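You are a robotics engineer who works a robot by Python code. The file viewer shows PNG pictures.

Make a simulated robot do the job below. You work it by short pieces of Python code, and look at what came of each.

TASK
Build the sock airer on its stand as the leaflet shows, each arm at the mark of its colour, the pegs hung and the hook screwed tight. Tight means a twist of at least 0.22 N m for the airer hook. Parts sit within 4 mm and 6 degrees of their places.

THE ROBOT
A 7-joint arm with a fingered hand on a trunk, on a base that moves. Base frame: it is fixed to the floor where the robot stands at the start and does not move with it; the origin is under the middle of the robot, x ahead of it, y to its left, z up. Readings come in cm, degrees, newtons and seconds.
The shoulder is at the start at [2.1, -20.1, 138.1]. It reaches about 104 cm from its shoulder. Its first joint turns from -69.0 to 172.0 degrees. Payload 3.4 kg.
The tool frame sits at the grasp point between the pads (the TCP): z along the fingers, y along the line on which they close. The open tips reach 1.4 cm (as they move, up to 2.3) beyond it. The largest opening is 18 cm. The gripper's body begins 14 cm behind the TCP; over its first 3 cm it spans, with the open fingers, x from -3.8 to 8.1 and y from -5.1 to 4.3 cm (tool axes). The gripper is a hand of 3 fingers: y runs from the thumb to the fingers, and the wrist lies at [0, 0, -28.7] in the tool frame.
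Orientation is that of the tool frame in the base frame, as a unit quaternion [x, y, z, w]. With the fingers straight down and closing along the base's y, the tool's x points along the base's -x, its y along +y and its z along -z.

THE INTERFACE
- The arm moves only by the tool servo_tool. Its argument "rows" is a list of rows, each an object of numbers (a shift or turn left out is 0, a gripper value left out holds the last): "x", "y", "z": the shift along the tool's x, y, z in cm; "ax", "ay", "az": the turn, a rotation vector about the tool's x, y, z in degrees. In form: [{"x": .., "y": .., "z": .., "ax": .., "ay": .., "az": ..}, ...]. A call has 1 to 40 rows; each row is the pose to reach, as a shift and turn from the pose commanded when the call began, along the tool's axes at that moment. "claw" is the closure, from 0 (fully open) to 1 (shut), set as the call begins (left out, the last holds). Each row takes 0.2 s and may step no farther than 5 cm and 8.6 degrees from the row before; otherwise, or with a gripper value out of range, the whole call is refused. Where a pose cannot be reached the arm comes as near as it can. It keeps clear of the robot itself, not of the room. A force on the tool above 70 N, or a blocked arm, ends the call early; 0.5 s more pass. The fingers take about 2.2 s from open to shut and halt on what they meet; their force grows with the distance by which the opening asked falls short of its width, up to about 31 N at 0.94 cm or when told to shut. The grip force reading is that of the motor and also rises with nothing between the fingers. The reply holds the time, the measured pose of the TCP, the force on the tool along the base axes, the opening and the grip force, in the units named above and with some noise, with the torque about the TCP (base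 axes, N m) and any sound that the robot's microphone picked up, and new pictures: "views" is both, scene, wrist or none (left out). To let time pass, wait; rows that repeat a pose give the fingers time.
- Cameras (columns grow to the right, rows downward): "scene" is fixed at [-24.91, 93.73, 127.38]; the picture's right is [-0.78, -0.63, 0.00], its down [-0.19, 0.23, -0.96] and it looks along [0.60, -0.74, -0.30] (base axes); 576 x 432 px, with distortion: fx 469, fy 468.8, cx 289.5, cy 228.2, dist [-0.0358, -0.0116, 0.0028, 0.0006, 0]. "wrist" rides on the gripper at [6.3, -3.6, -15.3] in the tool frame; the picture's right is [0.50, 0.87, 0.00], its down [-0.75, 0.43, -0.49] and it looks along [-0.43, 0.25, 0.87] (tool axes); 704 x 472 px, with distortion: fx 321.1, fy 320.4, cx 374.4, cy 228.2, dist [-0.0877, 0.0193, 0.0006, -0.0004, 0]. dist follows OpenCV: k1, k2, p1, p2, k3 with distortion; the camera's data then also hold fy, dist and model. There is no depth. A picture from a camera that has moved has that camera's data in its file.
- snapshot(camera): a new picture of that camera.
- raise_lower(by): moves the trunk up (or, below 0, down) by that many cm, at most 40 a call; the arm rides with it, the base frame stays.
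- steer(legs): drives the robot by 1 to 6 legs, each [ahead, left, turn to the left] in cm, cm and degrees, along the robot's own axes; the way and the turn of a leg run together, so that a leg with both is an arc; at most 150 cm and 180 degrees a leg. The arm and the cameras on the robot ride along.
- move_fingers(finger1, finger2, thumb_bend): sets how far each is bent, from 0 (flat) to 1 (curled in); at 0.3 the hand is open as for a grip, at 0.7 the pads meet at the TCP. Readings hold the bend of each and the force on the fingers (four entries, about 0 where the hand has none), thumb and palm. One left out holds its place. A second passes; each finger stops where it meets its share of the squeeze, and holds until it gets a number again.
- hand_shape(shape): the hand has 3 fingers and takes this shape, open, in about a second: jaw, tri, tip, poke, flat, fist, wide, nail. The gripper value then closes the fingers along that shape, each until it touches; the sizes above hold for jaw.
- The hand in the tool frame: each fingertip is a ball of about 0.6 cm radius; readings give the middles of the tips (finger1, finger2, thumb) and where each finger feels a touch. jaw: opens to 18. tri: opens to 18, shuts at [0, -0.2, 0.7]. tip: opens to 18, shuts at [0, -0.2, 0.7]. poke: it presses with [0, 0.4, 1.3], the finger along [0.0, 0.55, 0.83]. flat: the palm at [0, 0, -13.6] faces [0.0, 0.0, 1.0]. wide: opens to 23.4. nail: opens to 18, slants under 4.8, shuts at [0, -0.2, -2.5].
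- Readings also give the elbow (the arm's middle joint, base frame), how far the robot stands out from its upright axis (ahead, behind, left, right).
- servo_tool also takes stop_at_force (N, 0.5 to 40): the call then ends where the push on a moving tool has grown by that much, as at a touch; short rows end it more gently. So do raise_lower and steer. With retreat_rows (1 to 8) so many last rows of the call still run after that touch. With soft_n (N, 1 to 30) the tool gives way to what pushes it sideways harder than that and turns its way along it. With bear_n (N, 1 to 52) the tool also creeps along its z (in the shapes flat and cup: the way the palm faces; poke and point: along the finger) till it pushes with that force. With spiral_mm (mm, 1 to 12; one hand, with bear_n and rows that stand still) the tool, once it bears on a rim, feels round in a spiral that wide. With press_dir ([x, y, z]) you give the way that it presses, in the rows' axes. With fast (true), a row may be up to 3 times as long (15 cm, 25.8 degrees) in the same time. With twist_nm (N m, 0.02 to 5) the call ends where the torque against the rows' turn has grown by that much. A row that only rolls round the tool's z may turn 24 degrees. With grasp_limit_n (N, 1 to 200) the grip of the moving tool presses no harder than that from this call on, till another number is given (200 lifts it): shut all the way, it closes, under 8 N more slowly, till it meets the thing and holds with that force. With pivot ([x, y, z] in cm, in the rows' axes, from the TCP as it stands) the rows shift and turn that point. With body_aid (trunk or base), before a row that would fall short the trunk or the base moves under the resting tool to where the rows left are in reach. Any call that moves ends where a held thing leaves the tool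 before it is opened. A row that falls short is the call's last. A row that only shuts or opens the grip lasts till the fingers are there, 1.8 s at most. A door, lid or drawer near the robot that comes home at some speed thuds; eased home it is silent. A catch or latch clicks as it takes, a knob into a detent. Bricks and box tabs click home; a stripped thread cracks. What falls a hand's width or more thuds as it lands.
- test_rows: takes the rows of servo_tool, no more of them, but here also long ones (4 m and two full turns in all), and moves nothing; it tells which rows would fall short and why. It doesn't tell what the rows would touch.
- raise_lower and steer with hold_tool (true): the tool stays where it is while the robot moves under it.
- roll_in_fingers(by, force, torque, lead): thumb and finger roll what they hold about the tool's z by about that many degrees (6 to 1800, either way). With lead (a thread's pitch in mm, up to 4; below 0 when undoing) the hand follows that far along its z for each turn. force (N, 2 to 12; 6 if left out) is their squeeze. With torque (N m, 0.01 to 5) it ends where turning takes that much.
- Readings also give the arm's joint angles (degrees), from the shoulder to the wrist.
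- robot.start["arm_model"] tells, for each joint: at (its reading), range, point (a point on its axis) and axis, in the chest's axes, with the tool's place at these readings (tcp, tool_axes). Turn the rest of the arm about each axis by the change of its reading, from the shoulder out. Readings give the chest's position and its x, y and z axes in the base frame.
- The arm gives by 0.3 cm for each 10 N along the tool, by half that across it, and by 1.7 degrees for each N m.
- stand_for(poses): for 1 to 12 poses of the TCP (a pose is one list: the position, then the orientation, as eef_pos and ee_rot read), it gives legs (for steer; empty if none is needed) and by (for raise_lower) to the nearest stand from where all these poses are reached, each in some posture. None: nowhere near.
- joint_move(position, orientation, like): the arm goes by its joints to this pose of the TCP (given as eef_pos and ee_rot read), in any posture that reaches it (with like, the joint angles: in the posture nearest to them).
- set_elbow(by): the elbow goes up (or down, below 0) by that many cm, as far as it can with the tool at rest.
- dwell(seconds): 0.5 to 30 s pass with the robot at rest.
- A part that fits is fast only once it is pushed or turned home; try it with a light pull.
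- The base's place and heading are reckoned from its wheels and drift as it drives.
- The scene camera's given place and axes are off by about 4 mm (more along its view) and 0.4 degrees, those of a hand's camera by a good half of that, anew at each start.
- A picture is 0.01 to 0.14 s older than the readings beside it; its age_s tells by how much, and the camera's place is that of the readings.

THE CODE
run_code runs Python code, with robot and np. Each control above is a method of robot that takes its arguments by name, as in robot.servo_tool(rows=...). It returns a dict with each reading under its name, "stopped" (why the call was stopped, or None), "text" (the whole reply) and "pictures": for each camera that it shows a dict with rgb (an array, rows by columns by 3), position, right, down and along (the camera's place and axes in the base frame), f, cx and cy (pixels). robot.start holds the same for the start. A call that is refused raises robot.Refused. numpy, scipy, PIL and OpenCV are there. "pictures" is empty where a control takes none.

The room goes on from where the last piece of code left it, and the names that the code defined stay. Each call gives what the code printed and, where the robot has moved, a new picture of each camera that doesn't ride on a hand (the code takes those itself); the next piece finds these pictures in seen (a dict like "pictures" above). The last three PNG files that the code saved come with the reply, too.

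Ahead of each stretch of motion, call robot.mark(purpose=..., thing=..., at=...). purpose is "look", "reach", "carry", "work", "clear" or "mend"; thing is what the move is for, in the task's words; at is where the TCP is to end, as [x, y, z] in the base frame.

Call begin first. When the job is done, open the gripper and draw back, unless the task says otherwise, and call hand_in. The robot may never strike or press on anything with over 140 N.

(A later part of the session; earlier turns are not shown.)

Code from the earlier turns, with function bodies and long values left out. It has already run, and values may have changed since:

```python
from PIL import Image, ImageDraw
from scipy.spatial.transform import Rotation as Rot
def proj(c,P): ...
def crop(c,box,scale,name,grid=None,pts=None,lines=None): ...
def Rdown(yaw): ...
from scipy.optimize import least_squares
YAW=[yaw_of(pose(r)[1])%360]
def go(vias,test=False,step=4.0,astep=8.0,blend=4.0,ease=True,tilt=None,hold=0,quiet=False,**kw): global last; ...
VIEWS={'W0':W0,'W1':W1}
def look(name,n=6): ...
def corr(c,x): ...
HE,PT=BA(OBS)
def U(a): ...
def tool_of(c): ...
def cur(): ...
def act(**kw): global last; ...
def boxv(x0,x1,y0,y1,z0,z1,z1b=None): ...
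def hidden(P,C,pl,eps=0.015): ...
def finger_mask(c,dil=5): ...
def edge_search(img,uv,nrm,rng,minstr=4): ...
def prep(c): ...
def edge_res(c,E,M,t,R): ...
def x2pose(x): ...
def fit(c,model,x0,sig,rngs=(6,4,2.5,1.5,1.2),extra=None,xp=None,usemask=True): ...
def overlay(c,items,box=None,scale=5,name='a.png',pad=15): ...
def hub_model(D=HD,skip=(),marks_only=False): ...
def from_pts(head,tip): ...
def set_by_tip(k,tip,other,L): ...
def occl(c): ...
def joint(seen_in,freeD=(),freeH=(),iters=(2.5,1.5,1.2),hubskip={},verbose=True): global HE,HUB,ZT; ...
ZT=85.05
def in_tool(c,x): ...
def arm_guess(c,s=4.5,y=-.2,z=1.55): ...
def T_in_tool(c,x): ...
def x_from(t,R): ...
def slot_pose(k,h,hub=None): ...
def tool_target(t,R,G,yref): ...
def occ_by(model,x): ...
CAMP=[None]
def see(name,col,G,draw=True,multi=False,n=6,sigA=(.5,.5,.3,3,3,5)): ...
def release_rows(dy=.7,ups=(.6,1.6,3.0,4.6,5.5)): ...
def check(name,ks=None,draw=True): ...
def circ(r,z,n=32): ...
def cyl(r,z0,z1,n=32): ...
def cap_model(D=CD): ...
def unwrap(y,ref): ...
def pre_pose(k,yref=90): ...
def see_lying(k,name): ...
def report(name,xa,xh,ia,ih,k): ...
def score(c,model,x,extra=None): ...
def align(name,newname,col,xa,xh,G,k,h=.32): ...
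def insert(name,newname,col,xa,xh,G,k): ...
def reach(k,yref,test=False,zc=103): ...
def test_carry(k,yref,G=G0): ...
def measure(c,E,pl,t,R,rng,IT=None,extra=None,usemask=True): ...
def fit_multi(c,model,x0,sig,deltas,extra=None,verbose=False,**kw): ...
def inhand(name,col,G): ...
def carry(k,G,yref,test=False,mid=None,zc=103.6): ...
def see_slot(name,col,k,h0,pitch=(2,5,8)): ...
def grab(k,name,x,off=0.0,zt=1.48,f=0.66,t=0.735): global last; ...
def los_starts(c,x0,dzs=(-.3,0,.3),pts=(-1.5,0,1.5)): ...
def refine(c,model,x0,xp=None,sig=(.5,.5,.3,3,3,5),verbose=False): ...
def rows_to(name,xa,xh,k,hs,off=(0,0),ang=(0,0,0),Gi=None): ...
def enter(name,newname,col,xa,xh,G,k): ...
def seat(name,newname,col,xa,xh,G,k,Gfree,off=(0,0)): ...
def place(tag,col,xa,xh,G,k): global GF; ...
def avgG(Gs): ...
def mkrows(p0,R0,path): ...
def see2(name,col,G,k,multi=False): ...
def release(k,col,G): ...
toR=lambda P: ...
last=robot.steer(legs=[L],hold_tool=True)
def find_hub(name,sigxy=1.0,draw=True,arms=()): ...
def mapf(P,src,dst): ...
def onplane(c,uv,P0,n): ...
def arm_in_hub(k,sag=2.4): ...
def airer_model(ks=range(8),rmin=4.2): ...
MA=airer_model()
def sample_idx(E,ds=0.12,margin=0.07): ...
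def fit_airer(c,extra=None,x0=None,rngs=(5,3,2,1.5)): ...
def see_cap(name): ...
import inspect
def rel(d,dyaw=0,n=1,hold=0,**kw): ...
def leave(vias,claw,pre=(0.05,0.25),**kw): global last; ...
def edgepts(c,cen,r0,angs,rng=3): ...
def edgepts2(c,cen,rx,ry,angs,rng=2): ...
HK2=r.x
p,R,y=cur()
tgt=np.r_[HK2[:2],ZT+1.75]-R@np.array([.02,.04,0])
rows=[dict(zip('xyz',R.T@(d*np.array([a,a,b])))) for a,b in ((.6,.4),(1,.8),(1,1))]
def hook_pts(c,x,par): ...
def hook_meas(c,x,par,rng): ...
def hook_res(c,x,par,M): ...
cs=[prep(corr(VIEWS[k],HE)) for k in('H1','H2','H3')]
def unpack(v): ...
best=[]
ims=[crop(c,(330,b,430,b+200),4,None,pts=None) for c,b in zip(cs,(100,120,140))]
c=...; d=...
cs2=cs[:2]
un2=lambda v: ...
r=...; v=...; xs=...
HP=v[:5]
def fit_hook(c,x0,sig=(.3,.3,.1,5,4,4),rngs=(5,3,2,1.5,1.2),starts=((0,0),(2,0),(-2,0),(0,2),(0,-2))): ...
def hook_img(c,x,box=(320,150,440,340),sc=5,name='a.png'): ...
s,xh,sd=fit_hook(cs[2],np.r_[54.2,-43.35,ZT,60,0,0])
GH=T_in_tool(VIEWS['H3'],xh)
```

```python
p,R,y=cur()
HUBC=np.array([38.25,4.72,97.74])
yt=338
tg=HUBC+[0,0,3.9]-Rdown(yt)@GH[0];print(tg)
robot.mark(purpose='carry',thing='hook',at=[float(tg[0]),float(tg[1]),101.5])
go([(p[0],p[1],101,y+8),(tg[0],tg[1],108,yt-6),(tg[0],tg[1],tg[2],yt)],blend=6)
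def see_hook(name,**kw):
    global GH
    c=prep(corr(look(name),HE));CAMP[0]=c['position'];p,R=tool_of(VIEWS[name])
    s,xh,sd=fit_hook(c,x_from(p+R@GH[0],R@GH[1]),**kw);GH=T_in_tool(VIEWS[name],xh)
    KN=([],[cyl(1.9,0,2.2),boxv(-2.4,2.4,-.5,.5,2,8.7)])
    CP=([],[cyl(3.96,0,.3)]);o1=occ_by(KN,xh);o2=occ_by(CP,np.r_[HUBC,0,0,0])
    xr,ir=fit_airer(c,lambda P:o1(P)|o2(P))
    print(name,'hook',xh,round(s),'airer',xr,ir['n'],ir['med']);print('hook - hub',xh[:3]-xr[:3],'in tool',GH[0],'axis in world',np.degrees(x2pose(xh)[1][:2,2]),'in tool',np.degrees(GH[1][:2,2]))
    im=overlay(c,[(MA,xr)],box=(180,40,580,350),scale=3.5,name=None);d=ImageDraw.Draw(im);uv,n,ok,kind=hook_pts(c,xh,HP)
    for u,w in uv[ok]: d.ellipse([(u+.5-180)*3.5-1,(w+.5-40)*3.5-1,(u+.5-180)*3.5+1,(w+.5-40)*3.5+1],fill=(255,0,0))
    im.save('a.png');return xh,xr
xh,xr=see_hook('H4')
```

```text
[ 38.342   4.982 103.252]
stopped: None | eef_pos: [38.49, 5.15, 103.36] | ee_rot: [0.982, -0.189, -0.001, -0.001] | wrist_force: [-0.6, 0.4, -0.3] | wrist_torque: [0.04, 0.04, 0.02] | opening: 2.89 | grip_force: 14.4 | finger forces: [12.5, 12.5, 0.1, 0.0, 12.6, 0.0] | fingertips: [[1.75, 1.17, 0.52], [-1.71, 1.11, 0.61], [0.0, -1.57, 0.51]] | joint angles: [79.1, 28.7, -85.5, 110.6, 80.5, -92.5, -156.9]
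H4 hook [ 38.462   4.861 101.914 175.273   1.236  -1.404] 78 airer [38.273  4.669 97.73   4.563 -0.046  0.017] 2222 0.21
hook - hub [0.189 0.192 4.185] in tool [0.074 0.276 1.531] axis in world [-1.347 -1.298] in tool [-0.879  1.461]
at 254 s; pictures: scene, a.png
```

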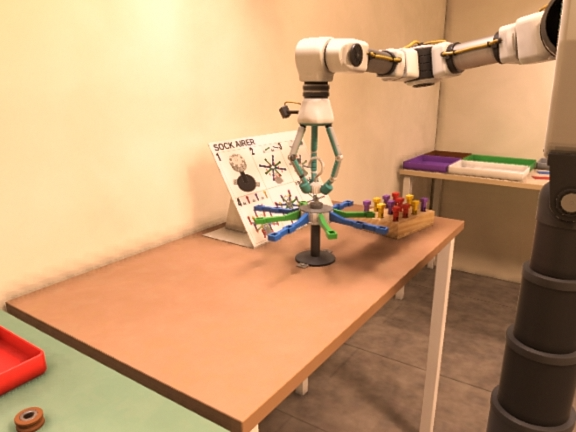

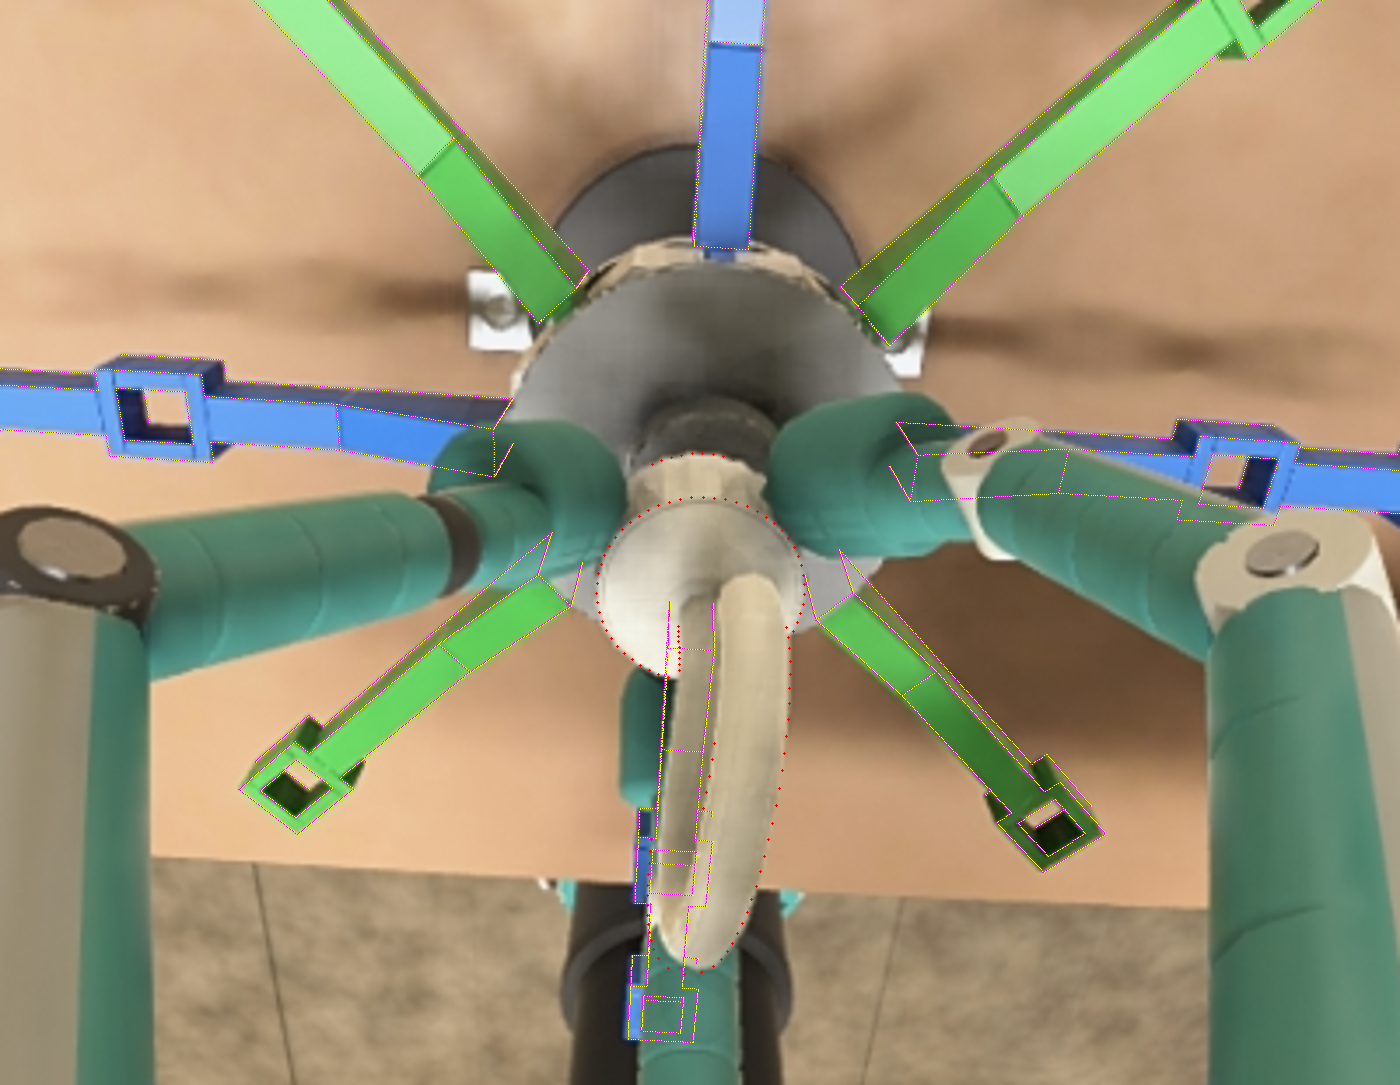

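```python
def hook_to(xh,xr,h,name,n=3,**kw):
    p,R=tool_of(VIEWS[name])
    Rh=Rot.from_euler('Z',xh[3],degrees=True).as_matrix();Rt=Rh@GH[1].T;pt=xr[:3]+[0,0,h]-Rt@GH[0]
    rv=Rot.from_matrix(R.T@Rt).as_rotvec()
    path=[(p+(pt-p)*np.array([a,a,b]),R@Rot.from_rotvec(rv*a).as_matrix()) for a,b in zip(np.minimum(1,np.arange(1,n+1)/max(1,n-1)),np.arange(1,n+1)/n)]
    return act(rows=mkrows(p,R,path),**kw)
hook_to(xh,xr,3.25,'H4',stop_at_force=4)
xh,xr=see_hook('H5')
```

```text
stopped: None | eef_pos: [38.2, 4.94, 102.61] | ee_rot: [0.982, -0.19, -0.009, 0.013] | wrist_force: [-0.1, 0.4, -0.4] | wrist_torque: [0.0, -0.02, -0.01] | opening: 2.95 | grip_force: 14.0 | finger forces: [12.6, 13.1, 0.1, 0.0, 12.4, 0.0] | fingertips: [[1.69, 1.14, 0.65], [-1.67, 0.96, 0.63], [0.0, -1.57, 0.51]] | joint angles: [78.8, 27.9, -86.1, 109.2, 81.2, -93.3, -157.3]
H5 hook [ 37.953   4.596 101.088 175.257  -0.43    0.677] 78 airer [38.101  4.645 97.802  4.612  0.083 -0.027] 2180 0.2
hook - hub [-0.148 -0.049  3.287] in tool [0.021 0.254 1.548] axis in world [0.485 0.64 ] in tool [-0.617  0.938]
at 255 s; pictures: scene, a.png
```

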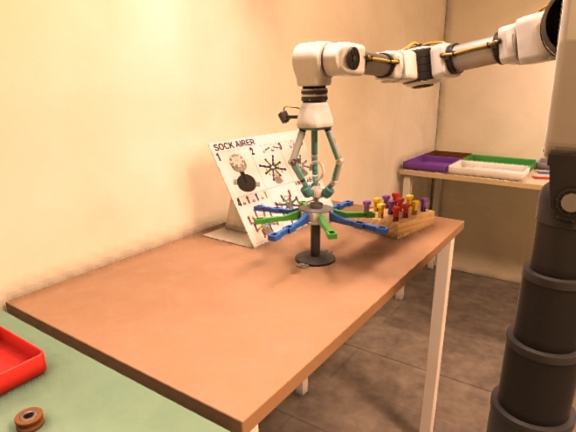

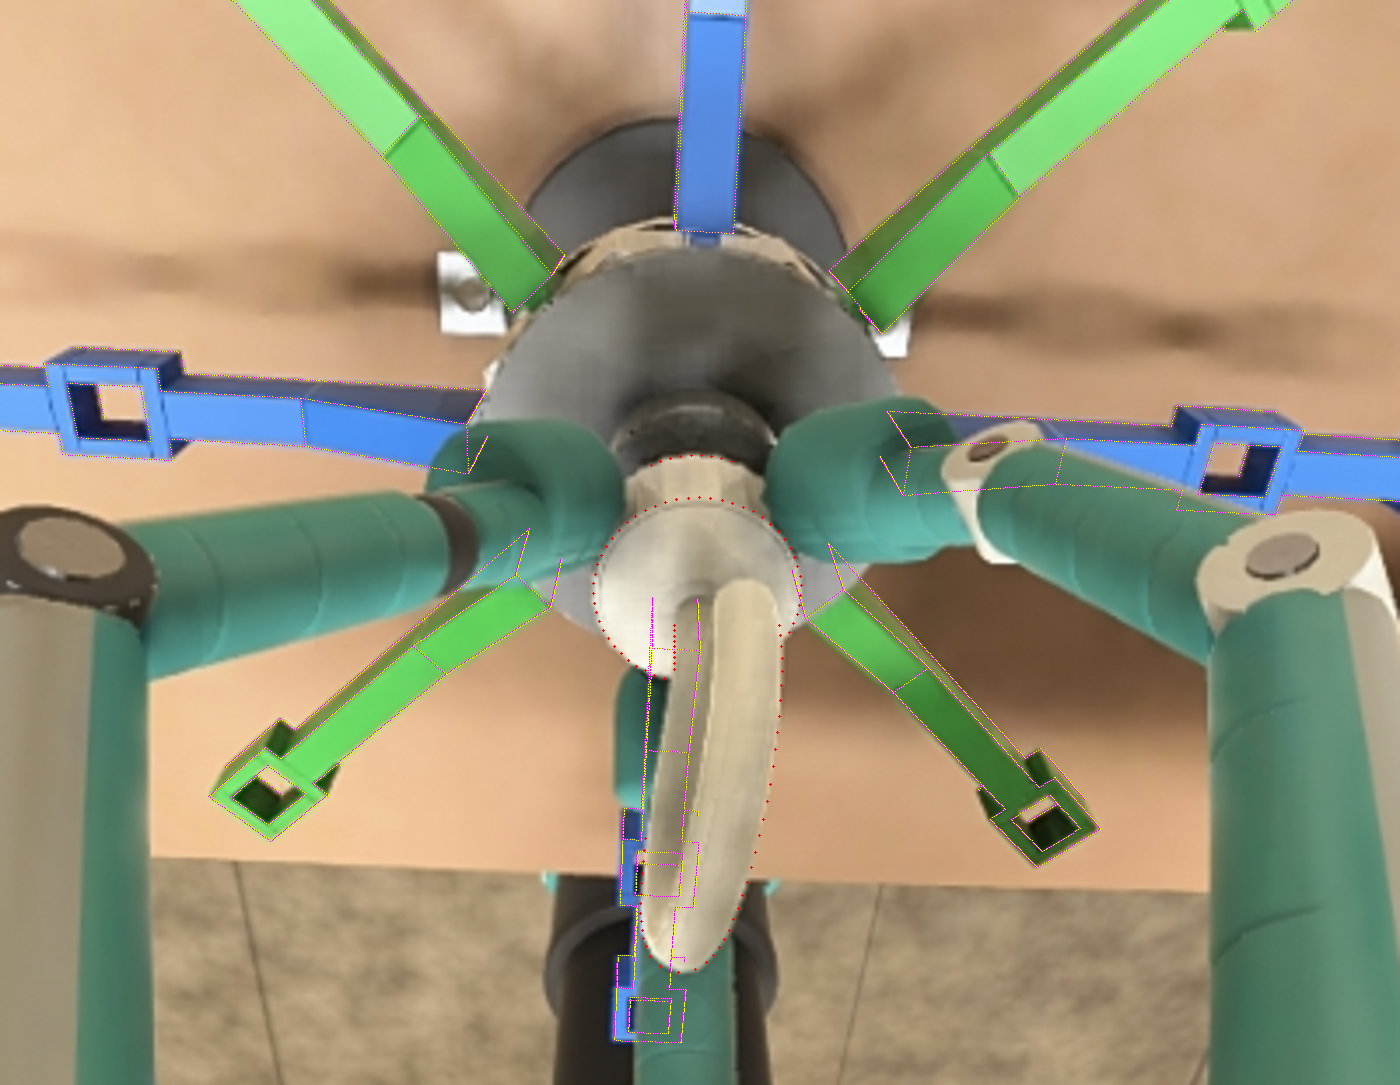

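```python
def hook_path(xh,xr,hs,name):
    p,R=tool_of(VIEWS[name])
    Rh=Rot.from_euler('Z',xh[3],degrees=True).as_matrix();Rt=Rh@GH[1].T
    return mkrows(p,R,[(xr[:3]+[0,0,h]-Rt@GH[0],Rt) for h in hs])
act(rows=hook_path(xh,xr,[3.2,3.0,2.8,2.6,2.4,2.2,2.0,1.8,1.6,1.4],'H5'),stop_at_force=4)
xh,xr=see_hook('H6');print(last['text'][:400])
```

```text
stopped: stopped in row 10: the force on the tool changed by as much as was asked; the commanded pose now lies on the row's line, as far along as the tool got | eef_pos: [38.28, 4.85, 101.25] | ee_rot: [0.982, -0.189, -0.006, 0.007] | wrist_force: [0.2, 3.2, 1.0] | wrist_torque: [0.01, -0.01, 0.01] | opening: 2.93 | grip_force: 14.2 | finger forces: [12.3, 12.4, 0.0, 0.0, 13.6, 0.1] | fingertips: [[1.77, 1.15, 0.58], [-1.67, 0.96, 0.63], [0.08, -1.7, 0.61]] | joint angles: [77.7, 28.4, -86.6, 109.4, 79.5, -92.0, -157.7]
H6 hook [ 38.207   4.678  99.988 176.923  -0.026  -0.023] 80 airer [38.188  4.69  97.863  4.571  0.05   0.047] 2154 0.2
hook - hub [ 0.019 -0.012  2.125] in tool [0.029 0.168 1.553] axis in world [ 0.025 -0.025] in tool [-0.564  0.96 ]
clock: 257.7
eef_pos: [38.28, 4.85, 101.25]
ee_rot: [0.982, -0.189, -0.006, 0.007]
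wrist_force: [0.2, 3.2, 1.0]
wrist_torque: [0.01, -0.01, 0.01]
opening: 2.93
grip_force: 14.2
shape: jaw
bend: [0.64, 0.64, 0.64]
finger forces: [12.3, 12.4, 0.0, 0.0, 13.6, 0.1]
fingertips: [[1.77, 1.15, 0.58], [-1.67, 0.96, 0.63], [0.08, -1.7, 0.61]]
touch: [[1.37, 0.78, 0.63], [-1.35, 0.82, 0.59], [0.01, -1.42, 0
at 258 s; pictures: scene, a.png
```

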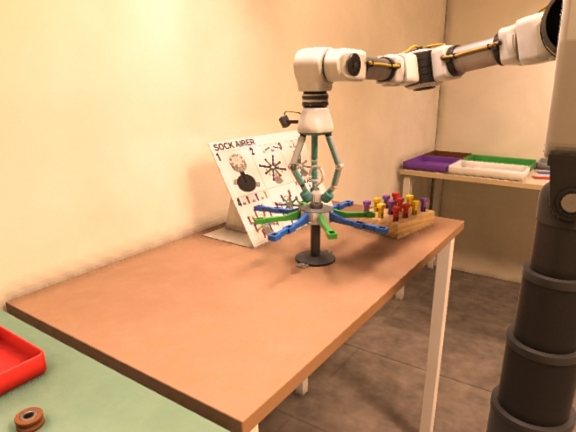

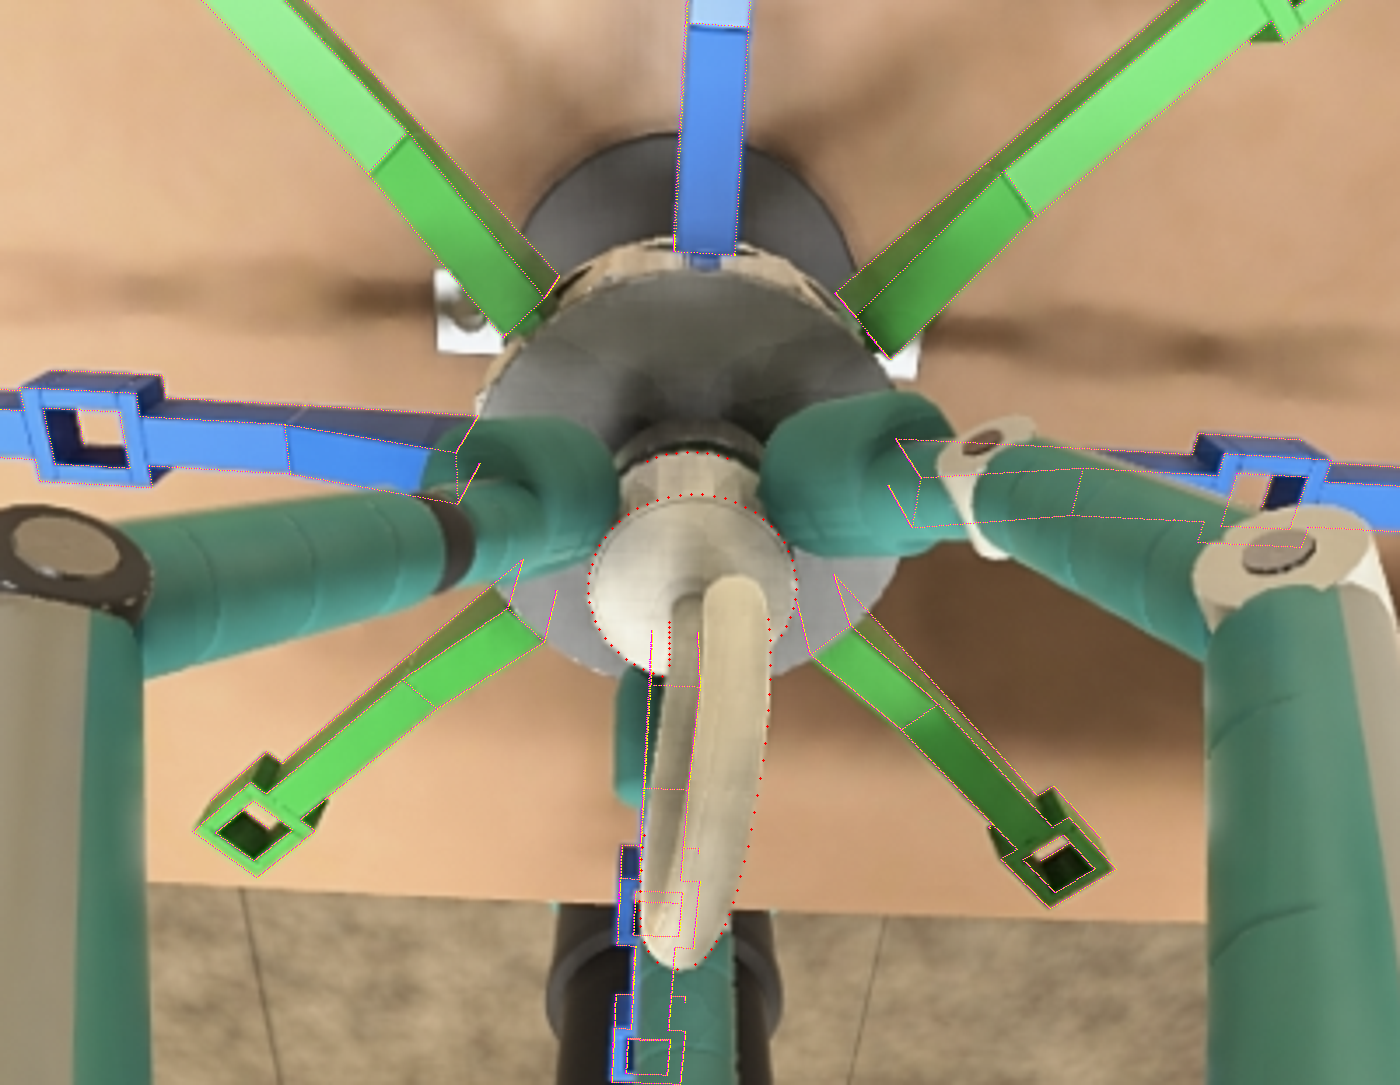

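```python
p,R,y=cur()
robot.mark(purpose='work',thing='hook',at=[float(p[0]),float(p[1]),100.6])
def roll_rows(total,step=22):
    n=int(np.ceil(abs(total)/step+1.0));w=np.ones(n);w[0]=.5;w[-1]=.5
    return [dict(az=float(a)) for a in np.cumsum(w)/w.sum()*total]
rows=roll_rows(320)
print(robot.test_rows(rows=rows)['text'].split('\n')[0])
act(rows=rows,pivot=[0.02,0.13,0],bear_n=2.5,twist_nm=0.15)
YAW[0]-=320
print(last['text'][:200])
xh,xr=see_hook('H7')
```

```text
every row is in reach
stopped: None | eef_pos: [38.13, 4.88, 101.23] | ee_rot: [0.988, 0.155, -0.007, 0.0] | wrist_force: [0.2, 2.8, 0.3] | wrist_torque: [0.04, -0.02, 0.05] | opening: 2.86 | grip_force: 13.6 | finger forces: [12.3, 12.4, 0.1, 0.1, 13.9, 0.1] | fingertips: [[1.77, 1.15, 0.58], [-1.73, 0.93, 0.58], [-0.02, -1.77, 0.75]] | joint angles: [51.9, 19.3, -56.1, 108.6, 59.2, -116.5, 153.2]
clock: 261.5
eef_pos: [38.13, 4.88, 101.23]
ee_rot: [0.988, 0.155, -0.007, 0.0]
wrist_force: [0.2, 2.8, 0.3]
wrist_torque: [0.04, -0.02, 0.05]
opening: 2.86
grip_force: 13.6
shape: jaw
bend: [0.64, 0.
H7 hook [  38.201    4.751   99.769 -144.221    0.025   -0.057] 83 airer [38.174  4.724 97.787  4.455 -0.059  0.311] 2195 0.24
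hook - hub [0.027 0.027 1.982] in tool [0.034 0.11  1.548] axis in world [ 0.013 -0.061] in tool [-0.951 -0.062]
at 262 s; pictures: scene, a.png
```

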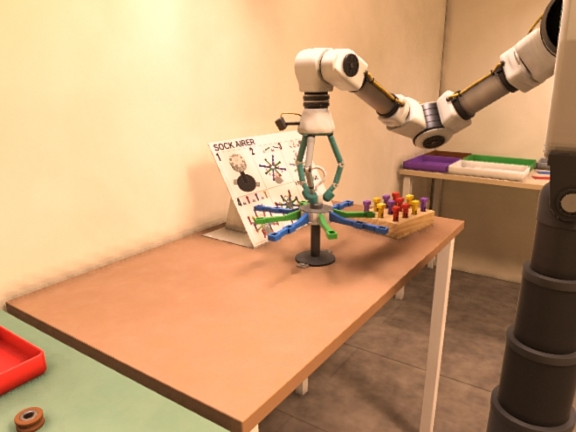

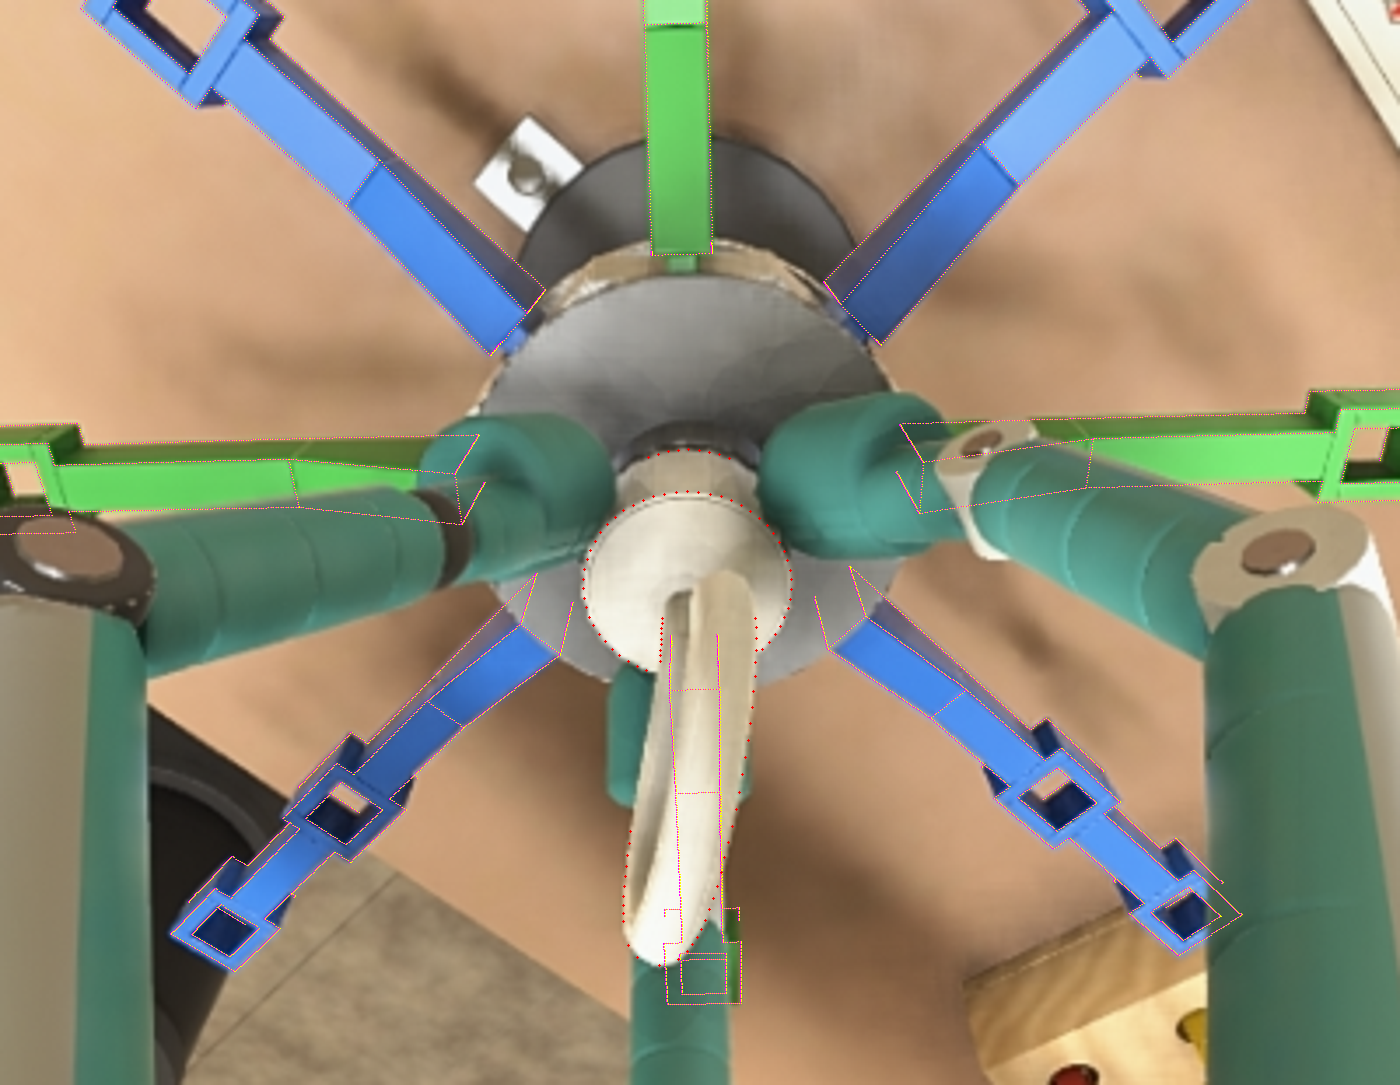

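```python
def wind_back(xr,total,zb=None):
    p,R,y=cur()
    a=np.array([r['az'] for r in roll_rows(total,23)])
    E0=Rot.from_matrix(Rdown(y).T@R).as_rotvec()
    # pure roll, with the rest of the tilt and offset taken out on the way
    Rl=Rdown(y);tw=Rot.from_matrix(Rl@R.T).as_rotvec()
    pe=np.r_[xr[:2],p[2] if zb is None else zb]-Rdown(y+total)@np.array([.02,.08,0])
    path=[(p,R)]+[(p+(pe-p)*t/total,Rot.from_rotvec(tw*t/total).as_matrix()@R@Rot.from_euler('z',-t,degrees=True).as_matrix()) for t in a]
    return mkrows(p,R,path)
rows=wind_back(xr,295)
try: print(robot.test_rows(rows=rows)['text'].split('\n')[0])
except Exception as e: print(e)
print(rows[1],rows[-1])
print([ (j['range']) for j in robot.start['arm_model']['joints']] if 'joints' in robot.start['arm_model'] else robot.start['arm_model'])
```

```text
every row is in reach
{'x': 0.001499656555395197, 'y': 0.002781952388425381, 'z': -3.076846340736766e-05, 'ax': -0.008360511724805718, 'ay': 0.03575543798663518, 'az': -11.346192857144182} {'x': 0.03899107044030516, 'y': 0.07233076209905932, 'z': -0.0007999800485920536, 'ax': -1.9307361139299404, 'ay': -4.138148512181913, 'az': -294.9594570037705}
{'at': [72.54, 96.13, -60.26, 123.26, 98.01, -99.38, -61.82], 'range': [[-66.0, 170.0], [-23.0, 147.0], [-147.0, 147.0], [2.0, 144.0], [-164.0, 164.0], [-115.0, 115.0], [-172.0, 172.0]], 'point': [[1.84, -11.74, 0.13], [1.84, -19.24, 0.18], [0.66, -30.71, 0.62], [1.04, -57.78, 2.34], [12.35, -55.28, 4.64], [36.47, -49.8, 8.58], [36.49, -49.87, 3.08]], 'axis': [[0.0, -1.0, 0.0062], [-0.2988, -0.0059, -0.9543], [-0.1018, -0.9941, 0.0381], [-0.2112, 0.059, 0.9757], [0.8687, 0.4689, 0.1597], [0.4731, -0.8809, 0.0128], [0.0032, -0.0128, -0.9999]], 'slides': [False, False, False, False, False, False, False], 'tcp':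 [36.56, -50.17, -20.14], 'tool_axes': [[-1.0, -0.001, -0.0032], [-0.0009, 0.9999, -0.0128], [0.0032, -0.0128, -0.9999]]}
at 262 s; pictures: scene
```

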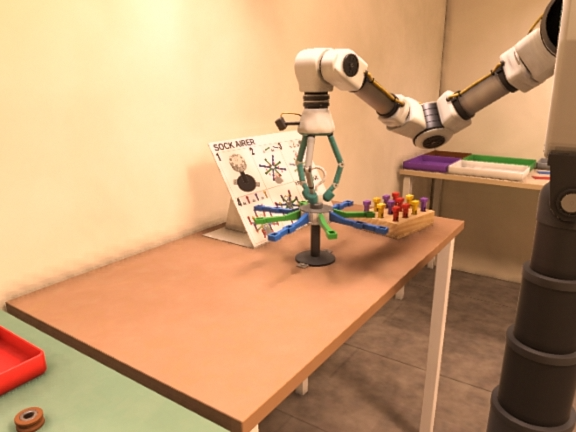

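```python
try:
    act(rows=rows,claw=0.76)
except robot.Refused as e:
    print('refused',e)
    act(rows=[dict(az=0)]+roll_rows(-295,23),claw=0.76)
YAW[0]+=295
print(last['elbow'],cur())
def see_hook2(name,yaws):
    """hook free on the stud: upright, centred; find yaw and height"""
    global GH
    c=prep(corr(look(name),HE));CAMP[0]=c['position']
    KN=([],[cyl(3.96,0,.3),cyl(2.3,1,10)]);o=occ_by(KN,np.r_[HUBC,0,0,0])
    xr,ir=fit_airer(c,o)
    out=[fit_hook(c,np.r_[xr[:2],xr[2]+HH[0],y,0,0],sig=(.05,.05,.2,10,.3,.3),starts=((0,0),)) for y in yaws]
    s,xh,sd=max(out,key=lambda a:a[0]);GH=T_in_tool(VIEWS[name],xh);HH[0]=xh[2]-xr[2]
    print(name,'hook',xh,round(s),'airer',xr,ir['n'],ir['med']);print('hook - hub',xh[:3]-xr[:3],'in tool',GH[0],'axis in tool',np.degrees(GH[1][:2,2]))
    im=overlay(c,[(MA,xr)],box=(180,40,580,350),scale=3,name=None);d=ImageDraw.Draw(im);uv,n,ok,kind=hook_pts(c,xh,HP)
    for u,w in uv[ok]: d.ellipse([(u+.5-180)*3-1,(w+.5-40)*3-1,(u+.5-180)*3+1,(w+.5-40)*3+1],fill=(255,0,0))
    im.save('a.png');return xh,xr
HH=[1.98]
xh,xr=see_hook2('H8',[-144,-138,-132,-150])
```

```text
stopped: None | eef_pos: [38.33, 4.44, 101.23] | ee_rot: [0.918, -0.398, 0.002, 0.003] | wrist_force: [-0.3, 0.2, -0.2] | wrist_torque: [-0.01, -0.01, 0.01] | opening: 4.32 | grip_force: 0.1 | finger forces: [0.1, 0.0, 0.0, 0.0, 0.0, 0.0] | fingertips: [[2.45, 1.37, 0.69], [-2.43, 1.38, 0.71], [-0.02, -2.83, 0.65]] | joint angles: [80.0, 29.1, -89.7, 110.7, 79.9, -89.4, -131.7]
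[28.79, -30.48, 131.47] (array([ 38.373,   4.606, 101.228]), array([[ 0.684, -0.73 , -0.001],
       [-0.73 , -0.683, -0.01 ],
       [ 0.006,  0.007, -1.   ]]), np.float64(313.12048865299215))
H8 hook [  38.305    4.726   99.758 -143.353    0.066   -0.133] 105 airer [38.289  4.724 97.777  4.487  0.111 -0.019] 1824 0.23
hook - hub [0.016 0.002 1.981] in tool [-0.144 -0.044  1.469] axis in tool [0.484 0.5  ]
at 266 s; pictures: scene, a.png
```

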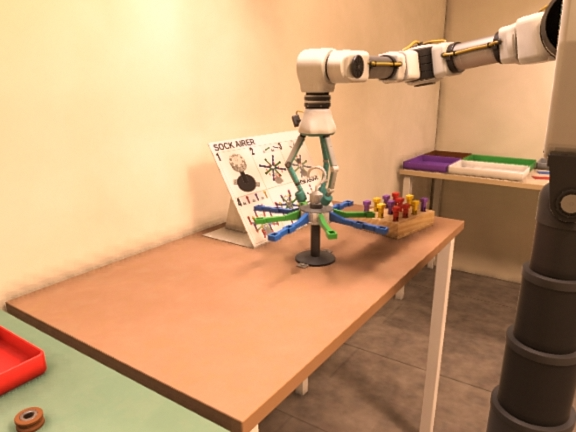

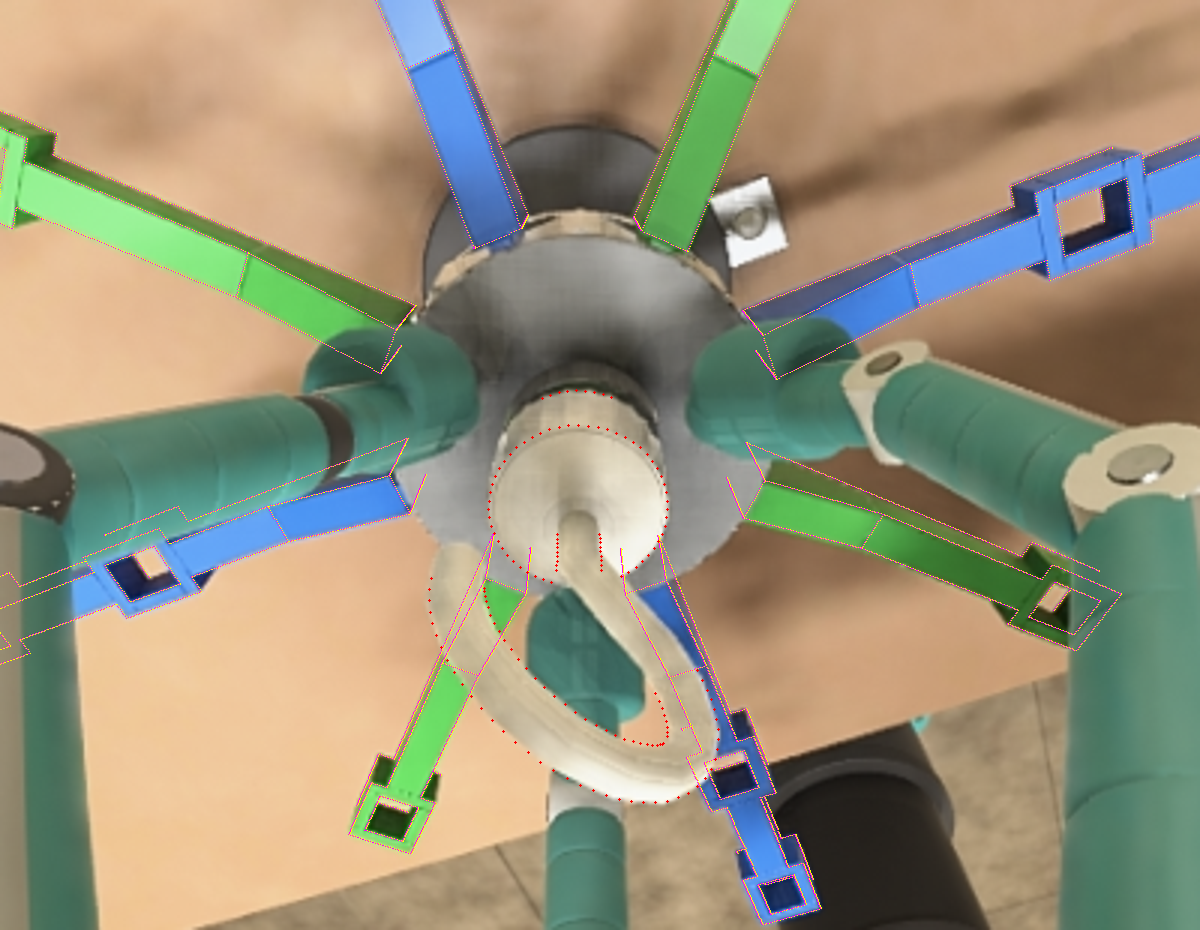

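```python
def stroke(total,tw=0.15,step=22,centre=None,**kw):
    p,R,y=cur();q0=last['joint angles']
    if centre is not None:
        act(rows=[dict(x=float(centre[0]),y=float(centre[1]))],claw=1,quiet=True,**kw)
        act(rows=[dict(az=0)]+roll_rows(total,step),pivot=[0.02,0.08,0],bear_n=2.0,twist_nm=tw)
    else:
        act(rows=[dict(az=0)]+roll_rows(total,step),claw=1,pivot=[0.02,0.08,0],bear_n=2.0,twist_nm=tw,**kw)
    YAW[0]-=last['joint angles'][6]-q0[6];print('yaw',y,'->',cur()[2],'elbow',last['elbow'],last['text'].split('\n')[0], [l for l in last['text'].split('\n') if 'sound' in l or 'hear' in l])
stroke(280,centre=GH[0][:2]-[.02,.08])
YH=xh[3]-280
xh,xr=see_hook2('H9',[YH,YH+5,YH-5])
```

```text
stopped: None | eef_pos: [38.13, 4.82, 101.1] | ee_rot: [0.959, 0.282, -0.001, 0.003] | wrist_force: [0.6, 1.0, 1.4] | wrist_torque: [-0.01, -0.04, 0.03] | opening: 2.83 | grip_force: 10.1 | finger forces: [10.3, 9.8, 0.1, 0.0, 9.6, 0.0] | fingertips: [[1.7, 0.96, 0.66], [-1.72, 0.99, 0.68], [-0.08, -1.87, 0.56]] | joint angles: [57.5, 22.9, -63.5, 109.6, 64.4, -110.7, 142.0]
yaw 313.12048865299215 -> 32.88198752766644 elbow [25.2, -27.47, 119.26] clock: 271.1 []
H9 hook [  38.287    4.718   99.782 -424.637    0.076   -0.162] 119 airer [38.269  4.682 97.921  4.506 -0.159  0.179] 1849 0.22
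hook - hub [0.018 0.035 1.861] in tool [0.024 0.102 1.485] axis in tool [-0.162  0.443]
at 271 s; pictures: scene, a.png
```

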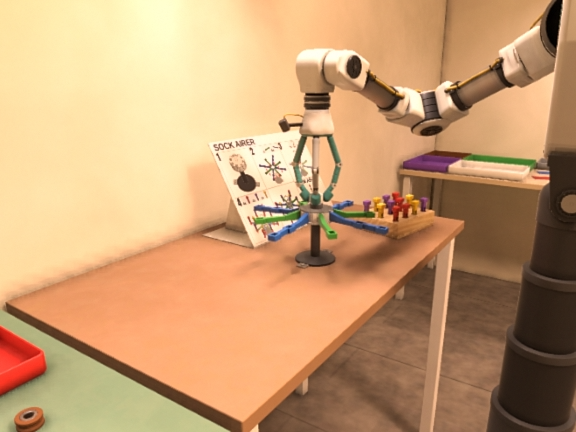

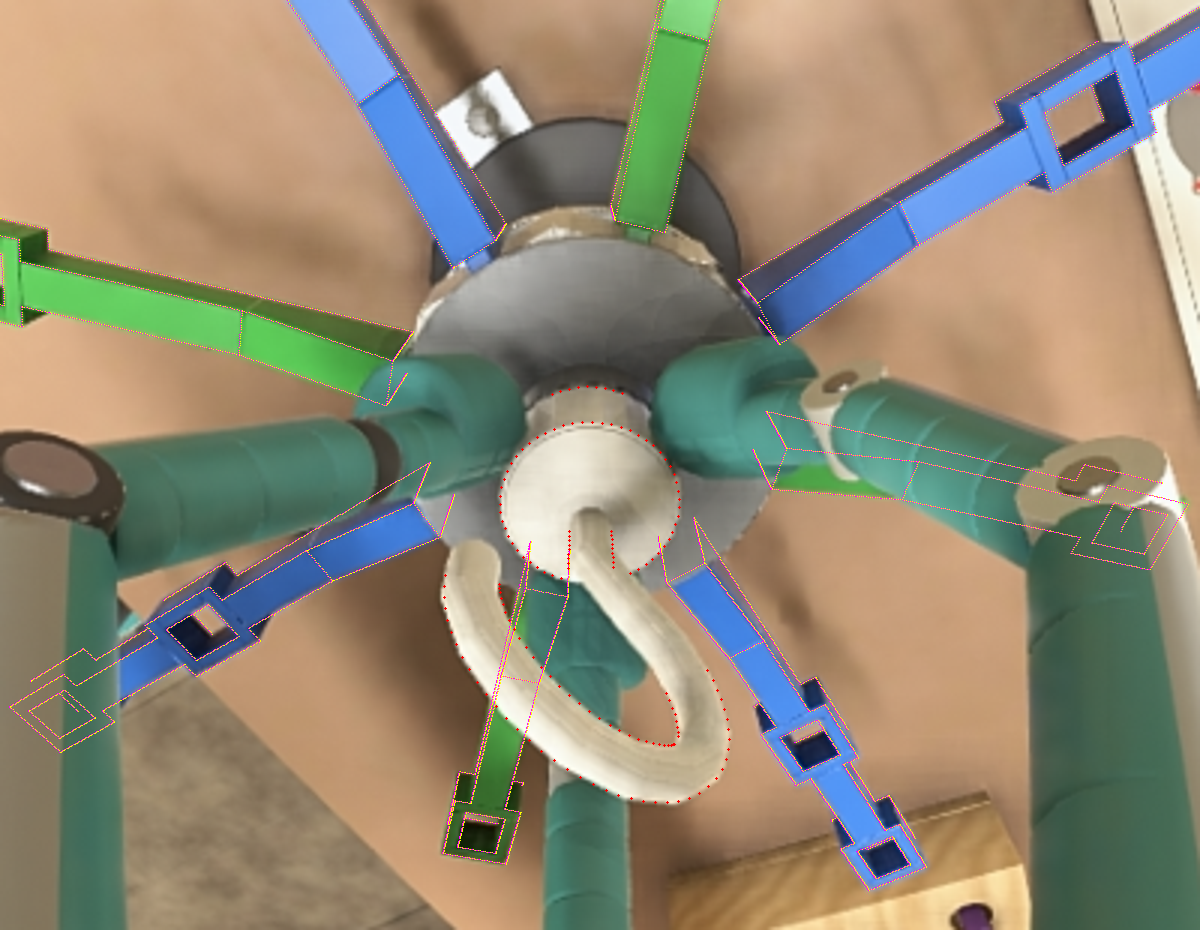

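```python
def cycle(total,name,**kw):
    global xh,xr
    p,R,y=cur()
    act(rows=wind_back(xr,total,zb=xh[2]+1.58),claw=0.77,quiet=True);YAW[0]+=total
    xh,xr=see_hook2(name+'a',[xh[3],xh[3]+4])
    e=GH[0][:2]-[.02,.08]
    stroke(total,centre=e if np.linalg.norm(e)>.12 else None,**kw)
    dy=total if last['stopped'] is None else None
    y0=xh[3];p,R,y=cur()
    g=x_from(p+R@GH[0],R@GH[1])[3]
    xh,xr=see_hook2(name+'b',[g,g+5,g-5,g+12])
    return last['stopped']
for i in range(2):
    if cycle(290,'H1%d'%i): break
```

```text
H10a hook [  38.233    4.635   99.737 -425.281    0.307   -0.076] 99 airer [38.229  4.645 97.875  4.522  0.002  0.008] 1926 0.22
hook - hub [ 0.004 -0.01   1.862] in tool [-0.064  0.087  1.43 ] axis in tool [0.117 0.174]
stopped: None | eef_pos: [38.31, 4.75, 100.8] | ee_rot: [0.959, 0.283, 0.002, 0.001] | wrist_force: [-0.1, 2.9, 2.0] | wrist_torque: [0.05, 0.01, 0.02] | opening: 2.96 | grip_force: 14.0 | finger forces: [12.3, 12.6, 0.1, 0.0, 13.7, 0.0] | fingertips: [[1.62, 0.97, 0.69], [-1.69, 0.9, 0.69], [0.0, -1.89, 0.61]] | joint angles: [56.5, 23.2, -63.3, 109.9, 63.1, -110.0, 141.4]
yaw 323.170635252364 -> 32.88507310298729 elbow [25.02, -27.66, 118.6] clock: 280.7 []
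H10b hook [38.26   4.698 99.492  8.587  0.147  0.009] 99 airer [38.239  4.672 97.763  4.51  -0.065  0.227] 1832 0.22
hook - hub [0.021 0.027 1.729] in tool [-0.037  0.034  1.326] axis in tool [0.406 0.199]
H11a hook [38.302  4.755 99.461  9.252 -0.099  0.154] 80 airer [38.29   4.757 97.707  4.543 -0.021  0.055] 1954 0.22
hook - hub [ 0.012 -0.003  1.754] in tool [-0.047 -0.003  1.557] axis in tool [-0.229  0.446]
stopped: None | eef_pos: [38.24, 4.81, 100.77] | ee_rot: [0.959, 0.284, 0.0, -0.001] | wrist_force: [1.6, 3.5, 2.5] | wrist_torque: [0.05, -0.03, 0.06] | opening: 2.76 | grip_force: 13.8 | finger forces: [13.5, 12.5, 0.0, 0.0, 15.3, 0.0] | fingertips: [[1.69, 1.04, 0.75], [-1.66, 1.04, 0.67], [-0.01, -1.86, 0.78]] | joint angles: [57.2, 23.5, -63.9, 109.8, 64.1, -109.4, 141.6]
yaw 323.0607344090972 -> 33.04532116878127 elbow [24.94, -28.13, 119.26] clock: 290.0 []
H11b hook [38.297  4.75  99.377 80.511  0.004  0.118] 91 airer [38.281  4.708 97.734  4.422 -0.198  0.236] 1833 0.22
hook - hub [0.017 0.041 1.643] in tool [0.019 0.067 1.42 ] axis in tool [0.085 0.033]
at 290 s; pictures: scene, a.png
```

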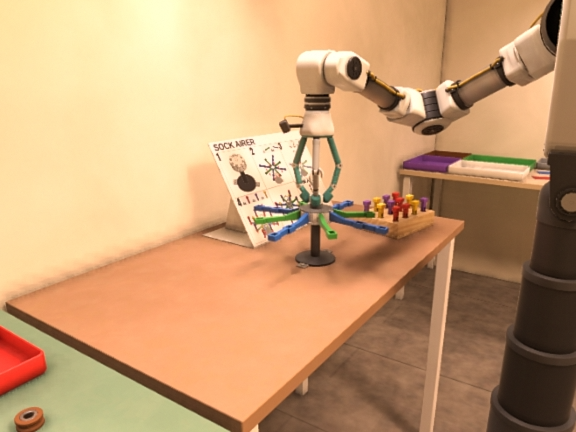

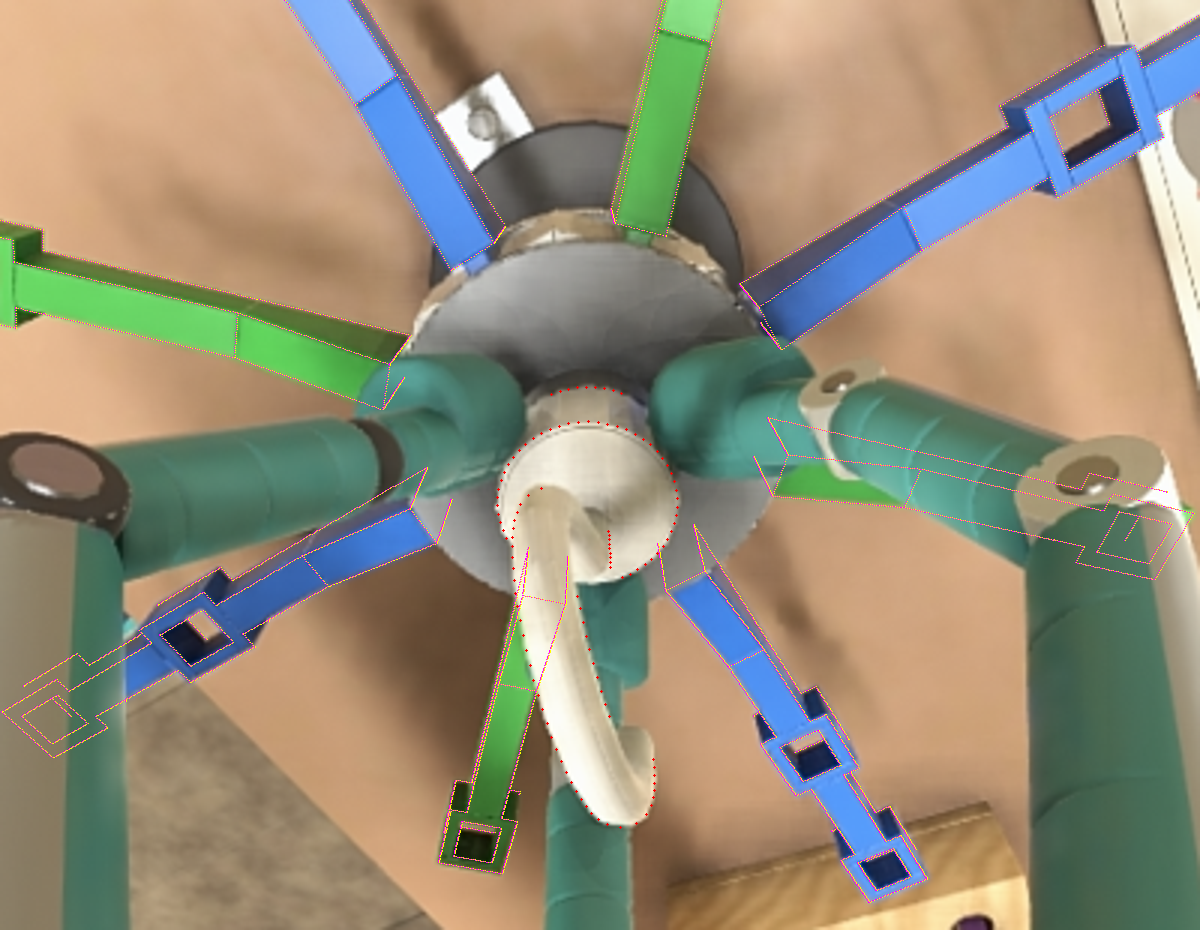

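```python
cycle(290,'H12',grasp_limit_n=8,tw=0.12)
```

```text
H12a hook [38.208  4.63  99.37  79.404  0.035  0.33 ] 107 airer [38.181  4.637 97.707  4.573  0.059  0.059] 1889 0.23
hook - hub [ 0.027 -0.007  1.662] in tool [-0.018  0.026  1.482] axis in tool [ 0.058 -0.067]
stopped: None | eef_pos: [38.14, 4.7, 100.8] | ee_rot: [0.959, 0.284, -0.001, -0.003] | wrist_force: [2.0, 0.7, 1.8] | wrist_torque: [0.01, -0.06, 0.12] | opening: 3.08 | grip_force: 7.7 | finger forces: [9.0, 6.5, 0.1, 0.1, 7.0, 0.0] | fingertips: [[1.75, 0.96, 0.75], [-1.59, 1.08, 0.6], [-0.09, -2.06, 0.53]] | joint angles: [56.2, 23.2, -63.0, 109.7, 63.3, -109.9, 141.1]
yaw 322.99798951377477 -> 33.00802227126397 elbow [24.72, -27.88, 118.8] clock: 299.8 []
H12b hook [ 38.295   4.629  99.343 153.      0.089   0.362] 113 airer [38.272  4.581 97.821  4.473 -0.06   0.046] 1867 0.22
hook - hub [0.023 0.047 1.522] in tool [0.072 0.046 1.467] axis in tool [ 0.092 -0.413]
at 300 s; pictures: scene, a.png
```

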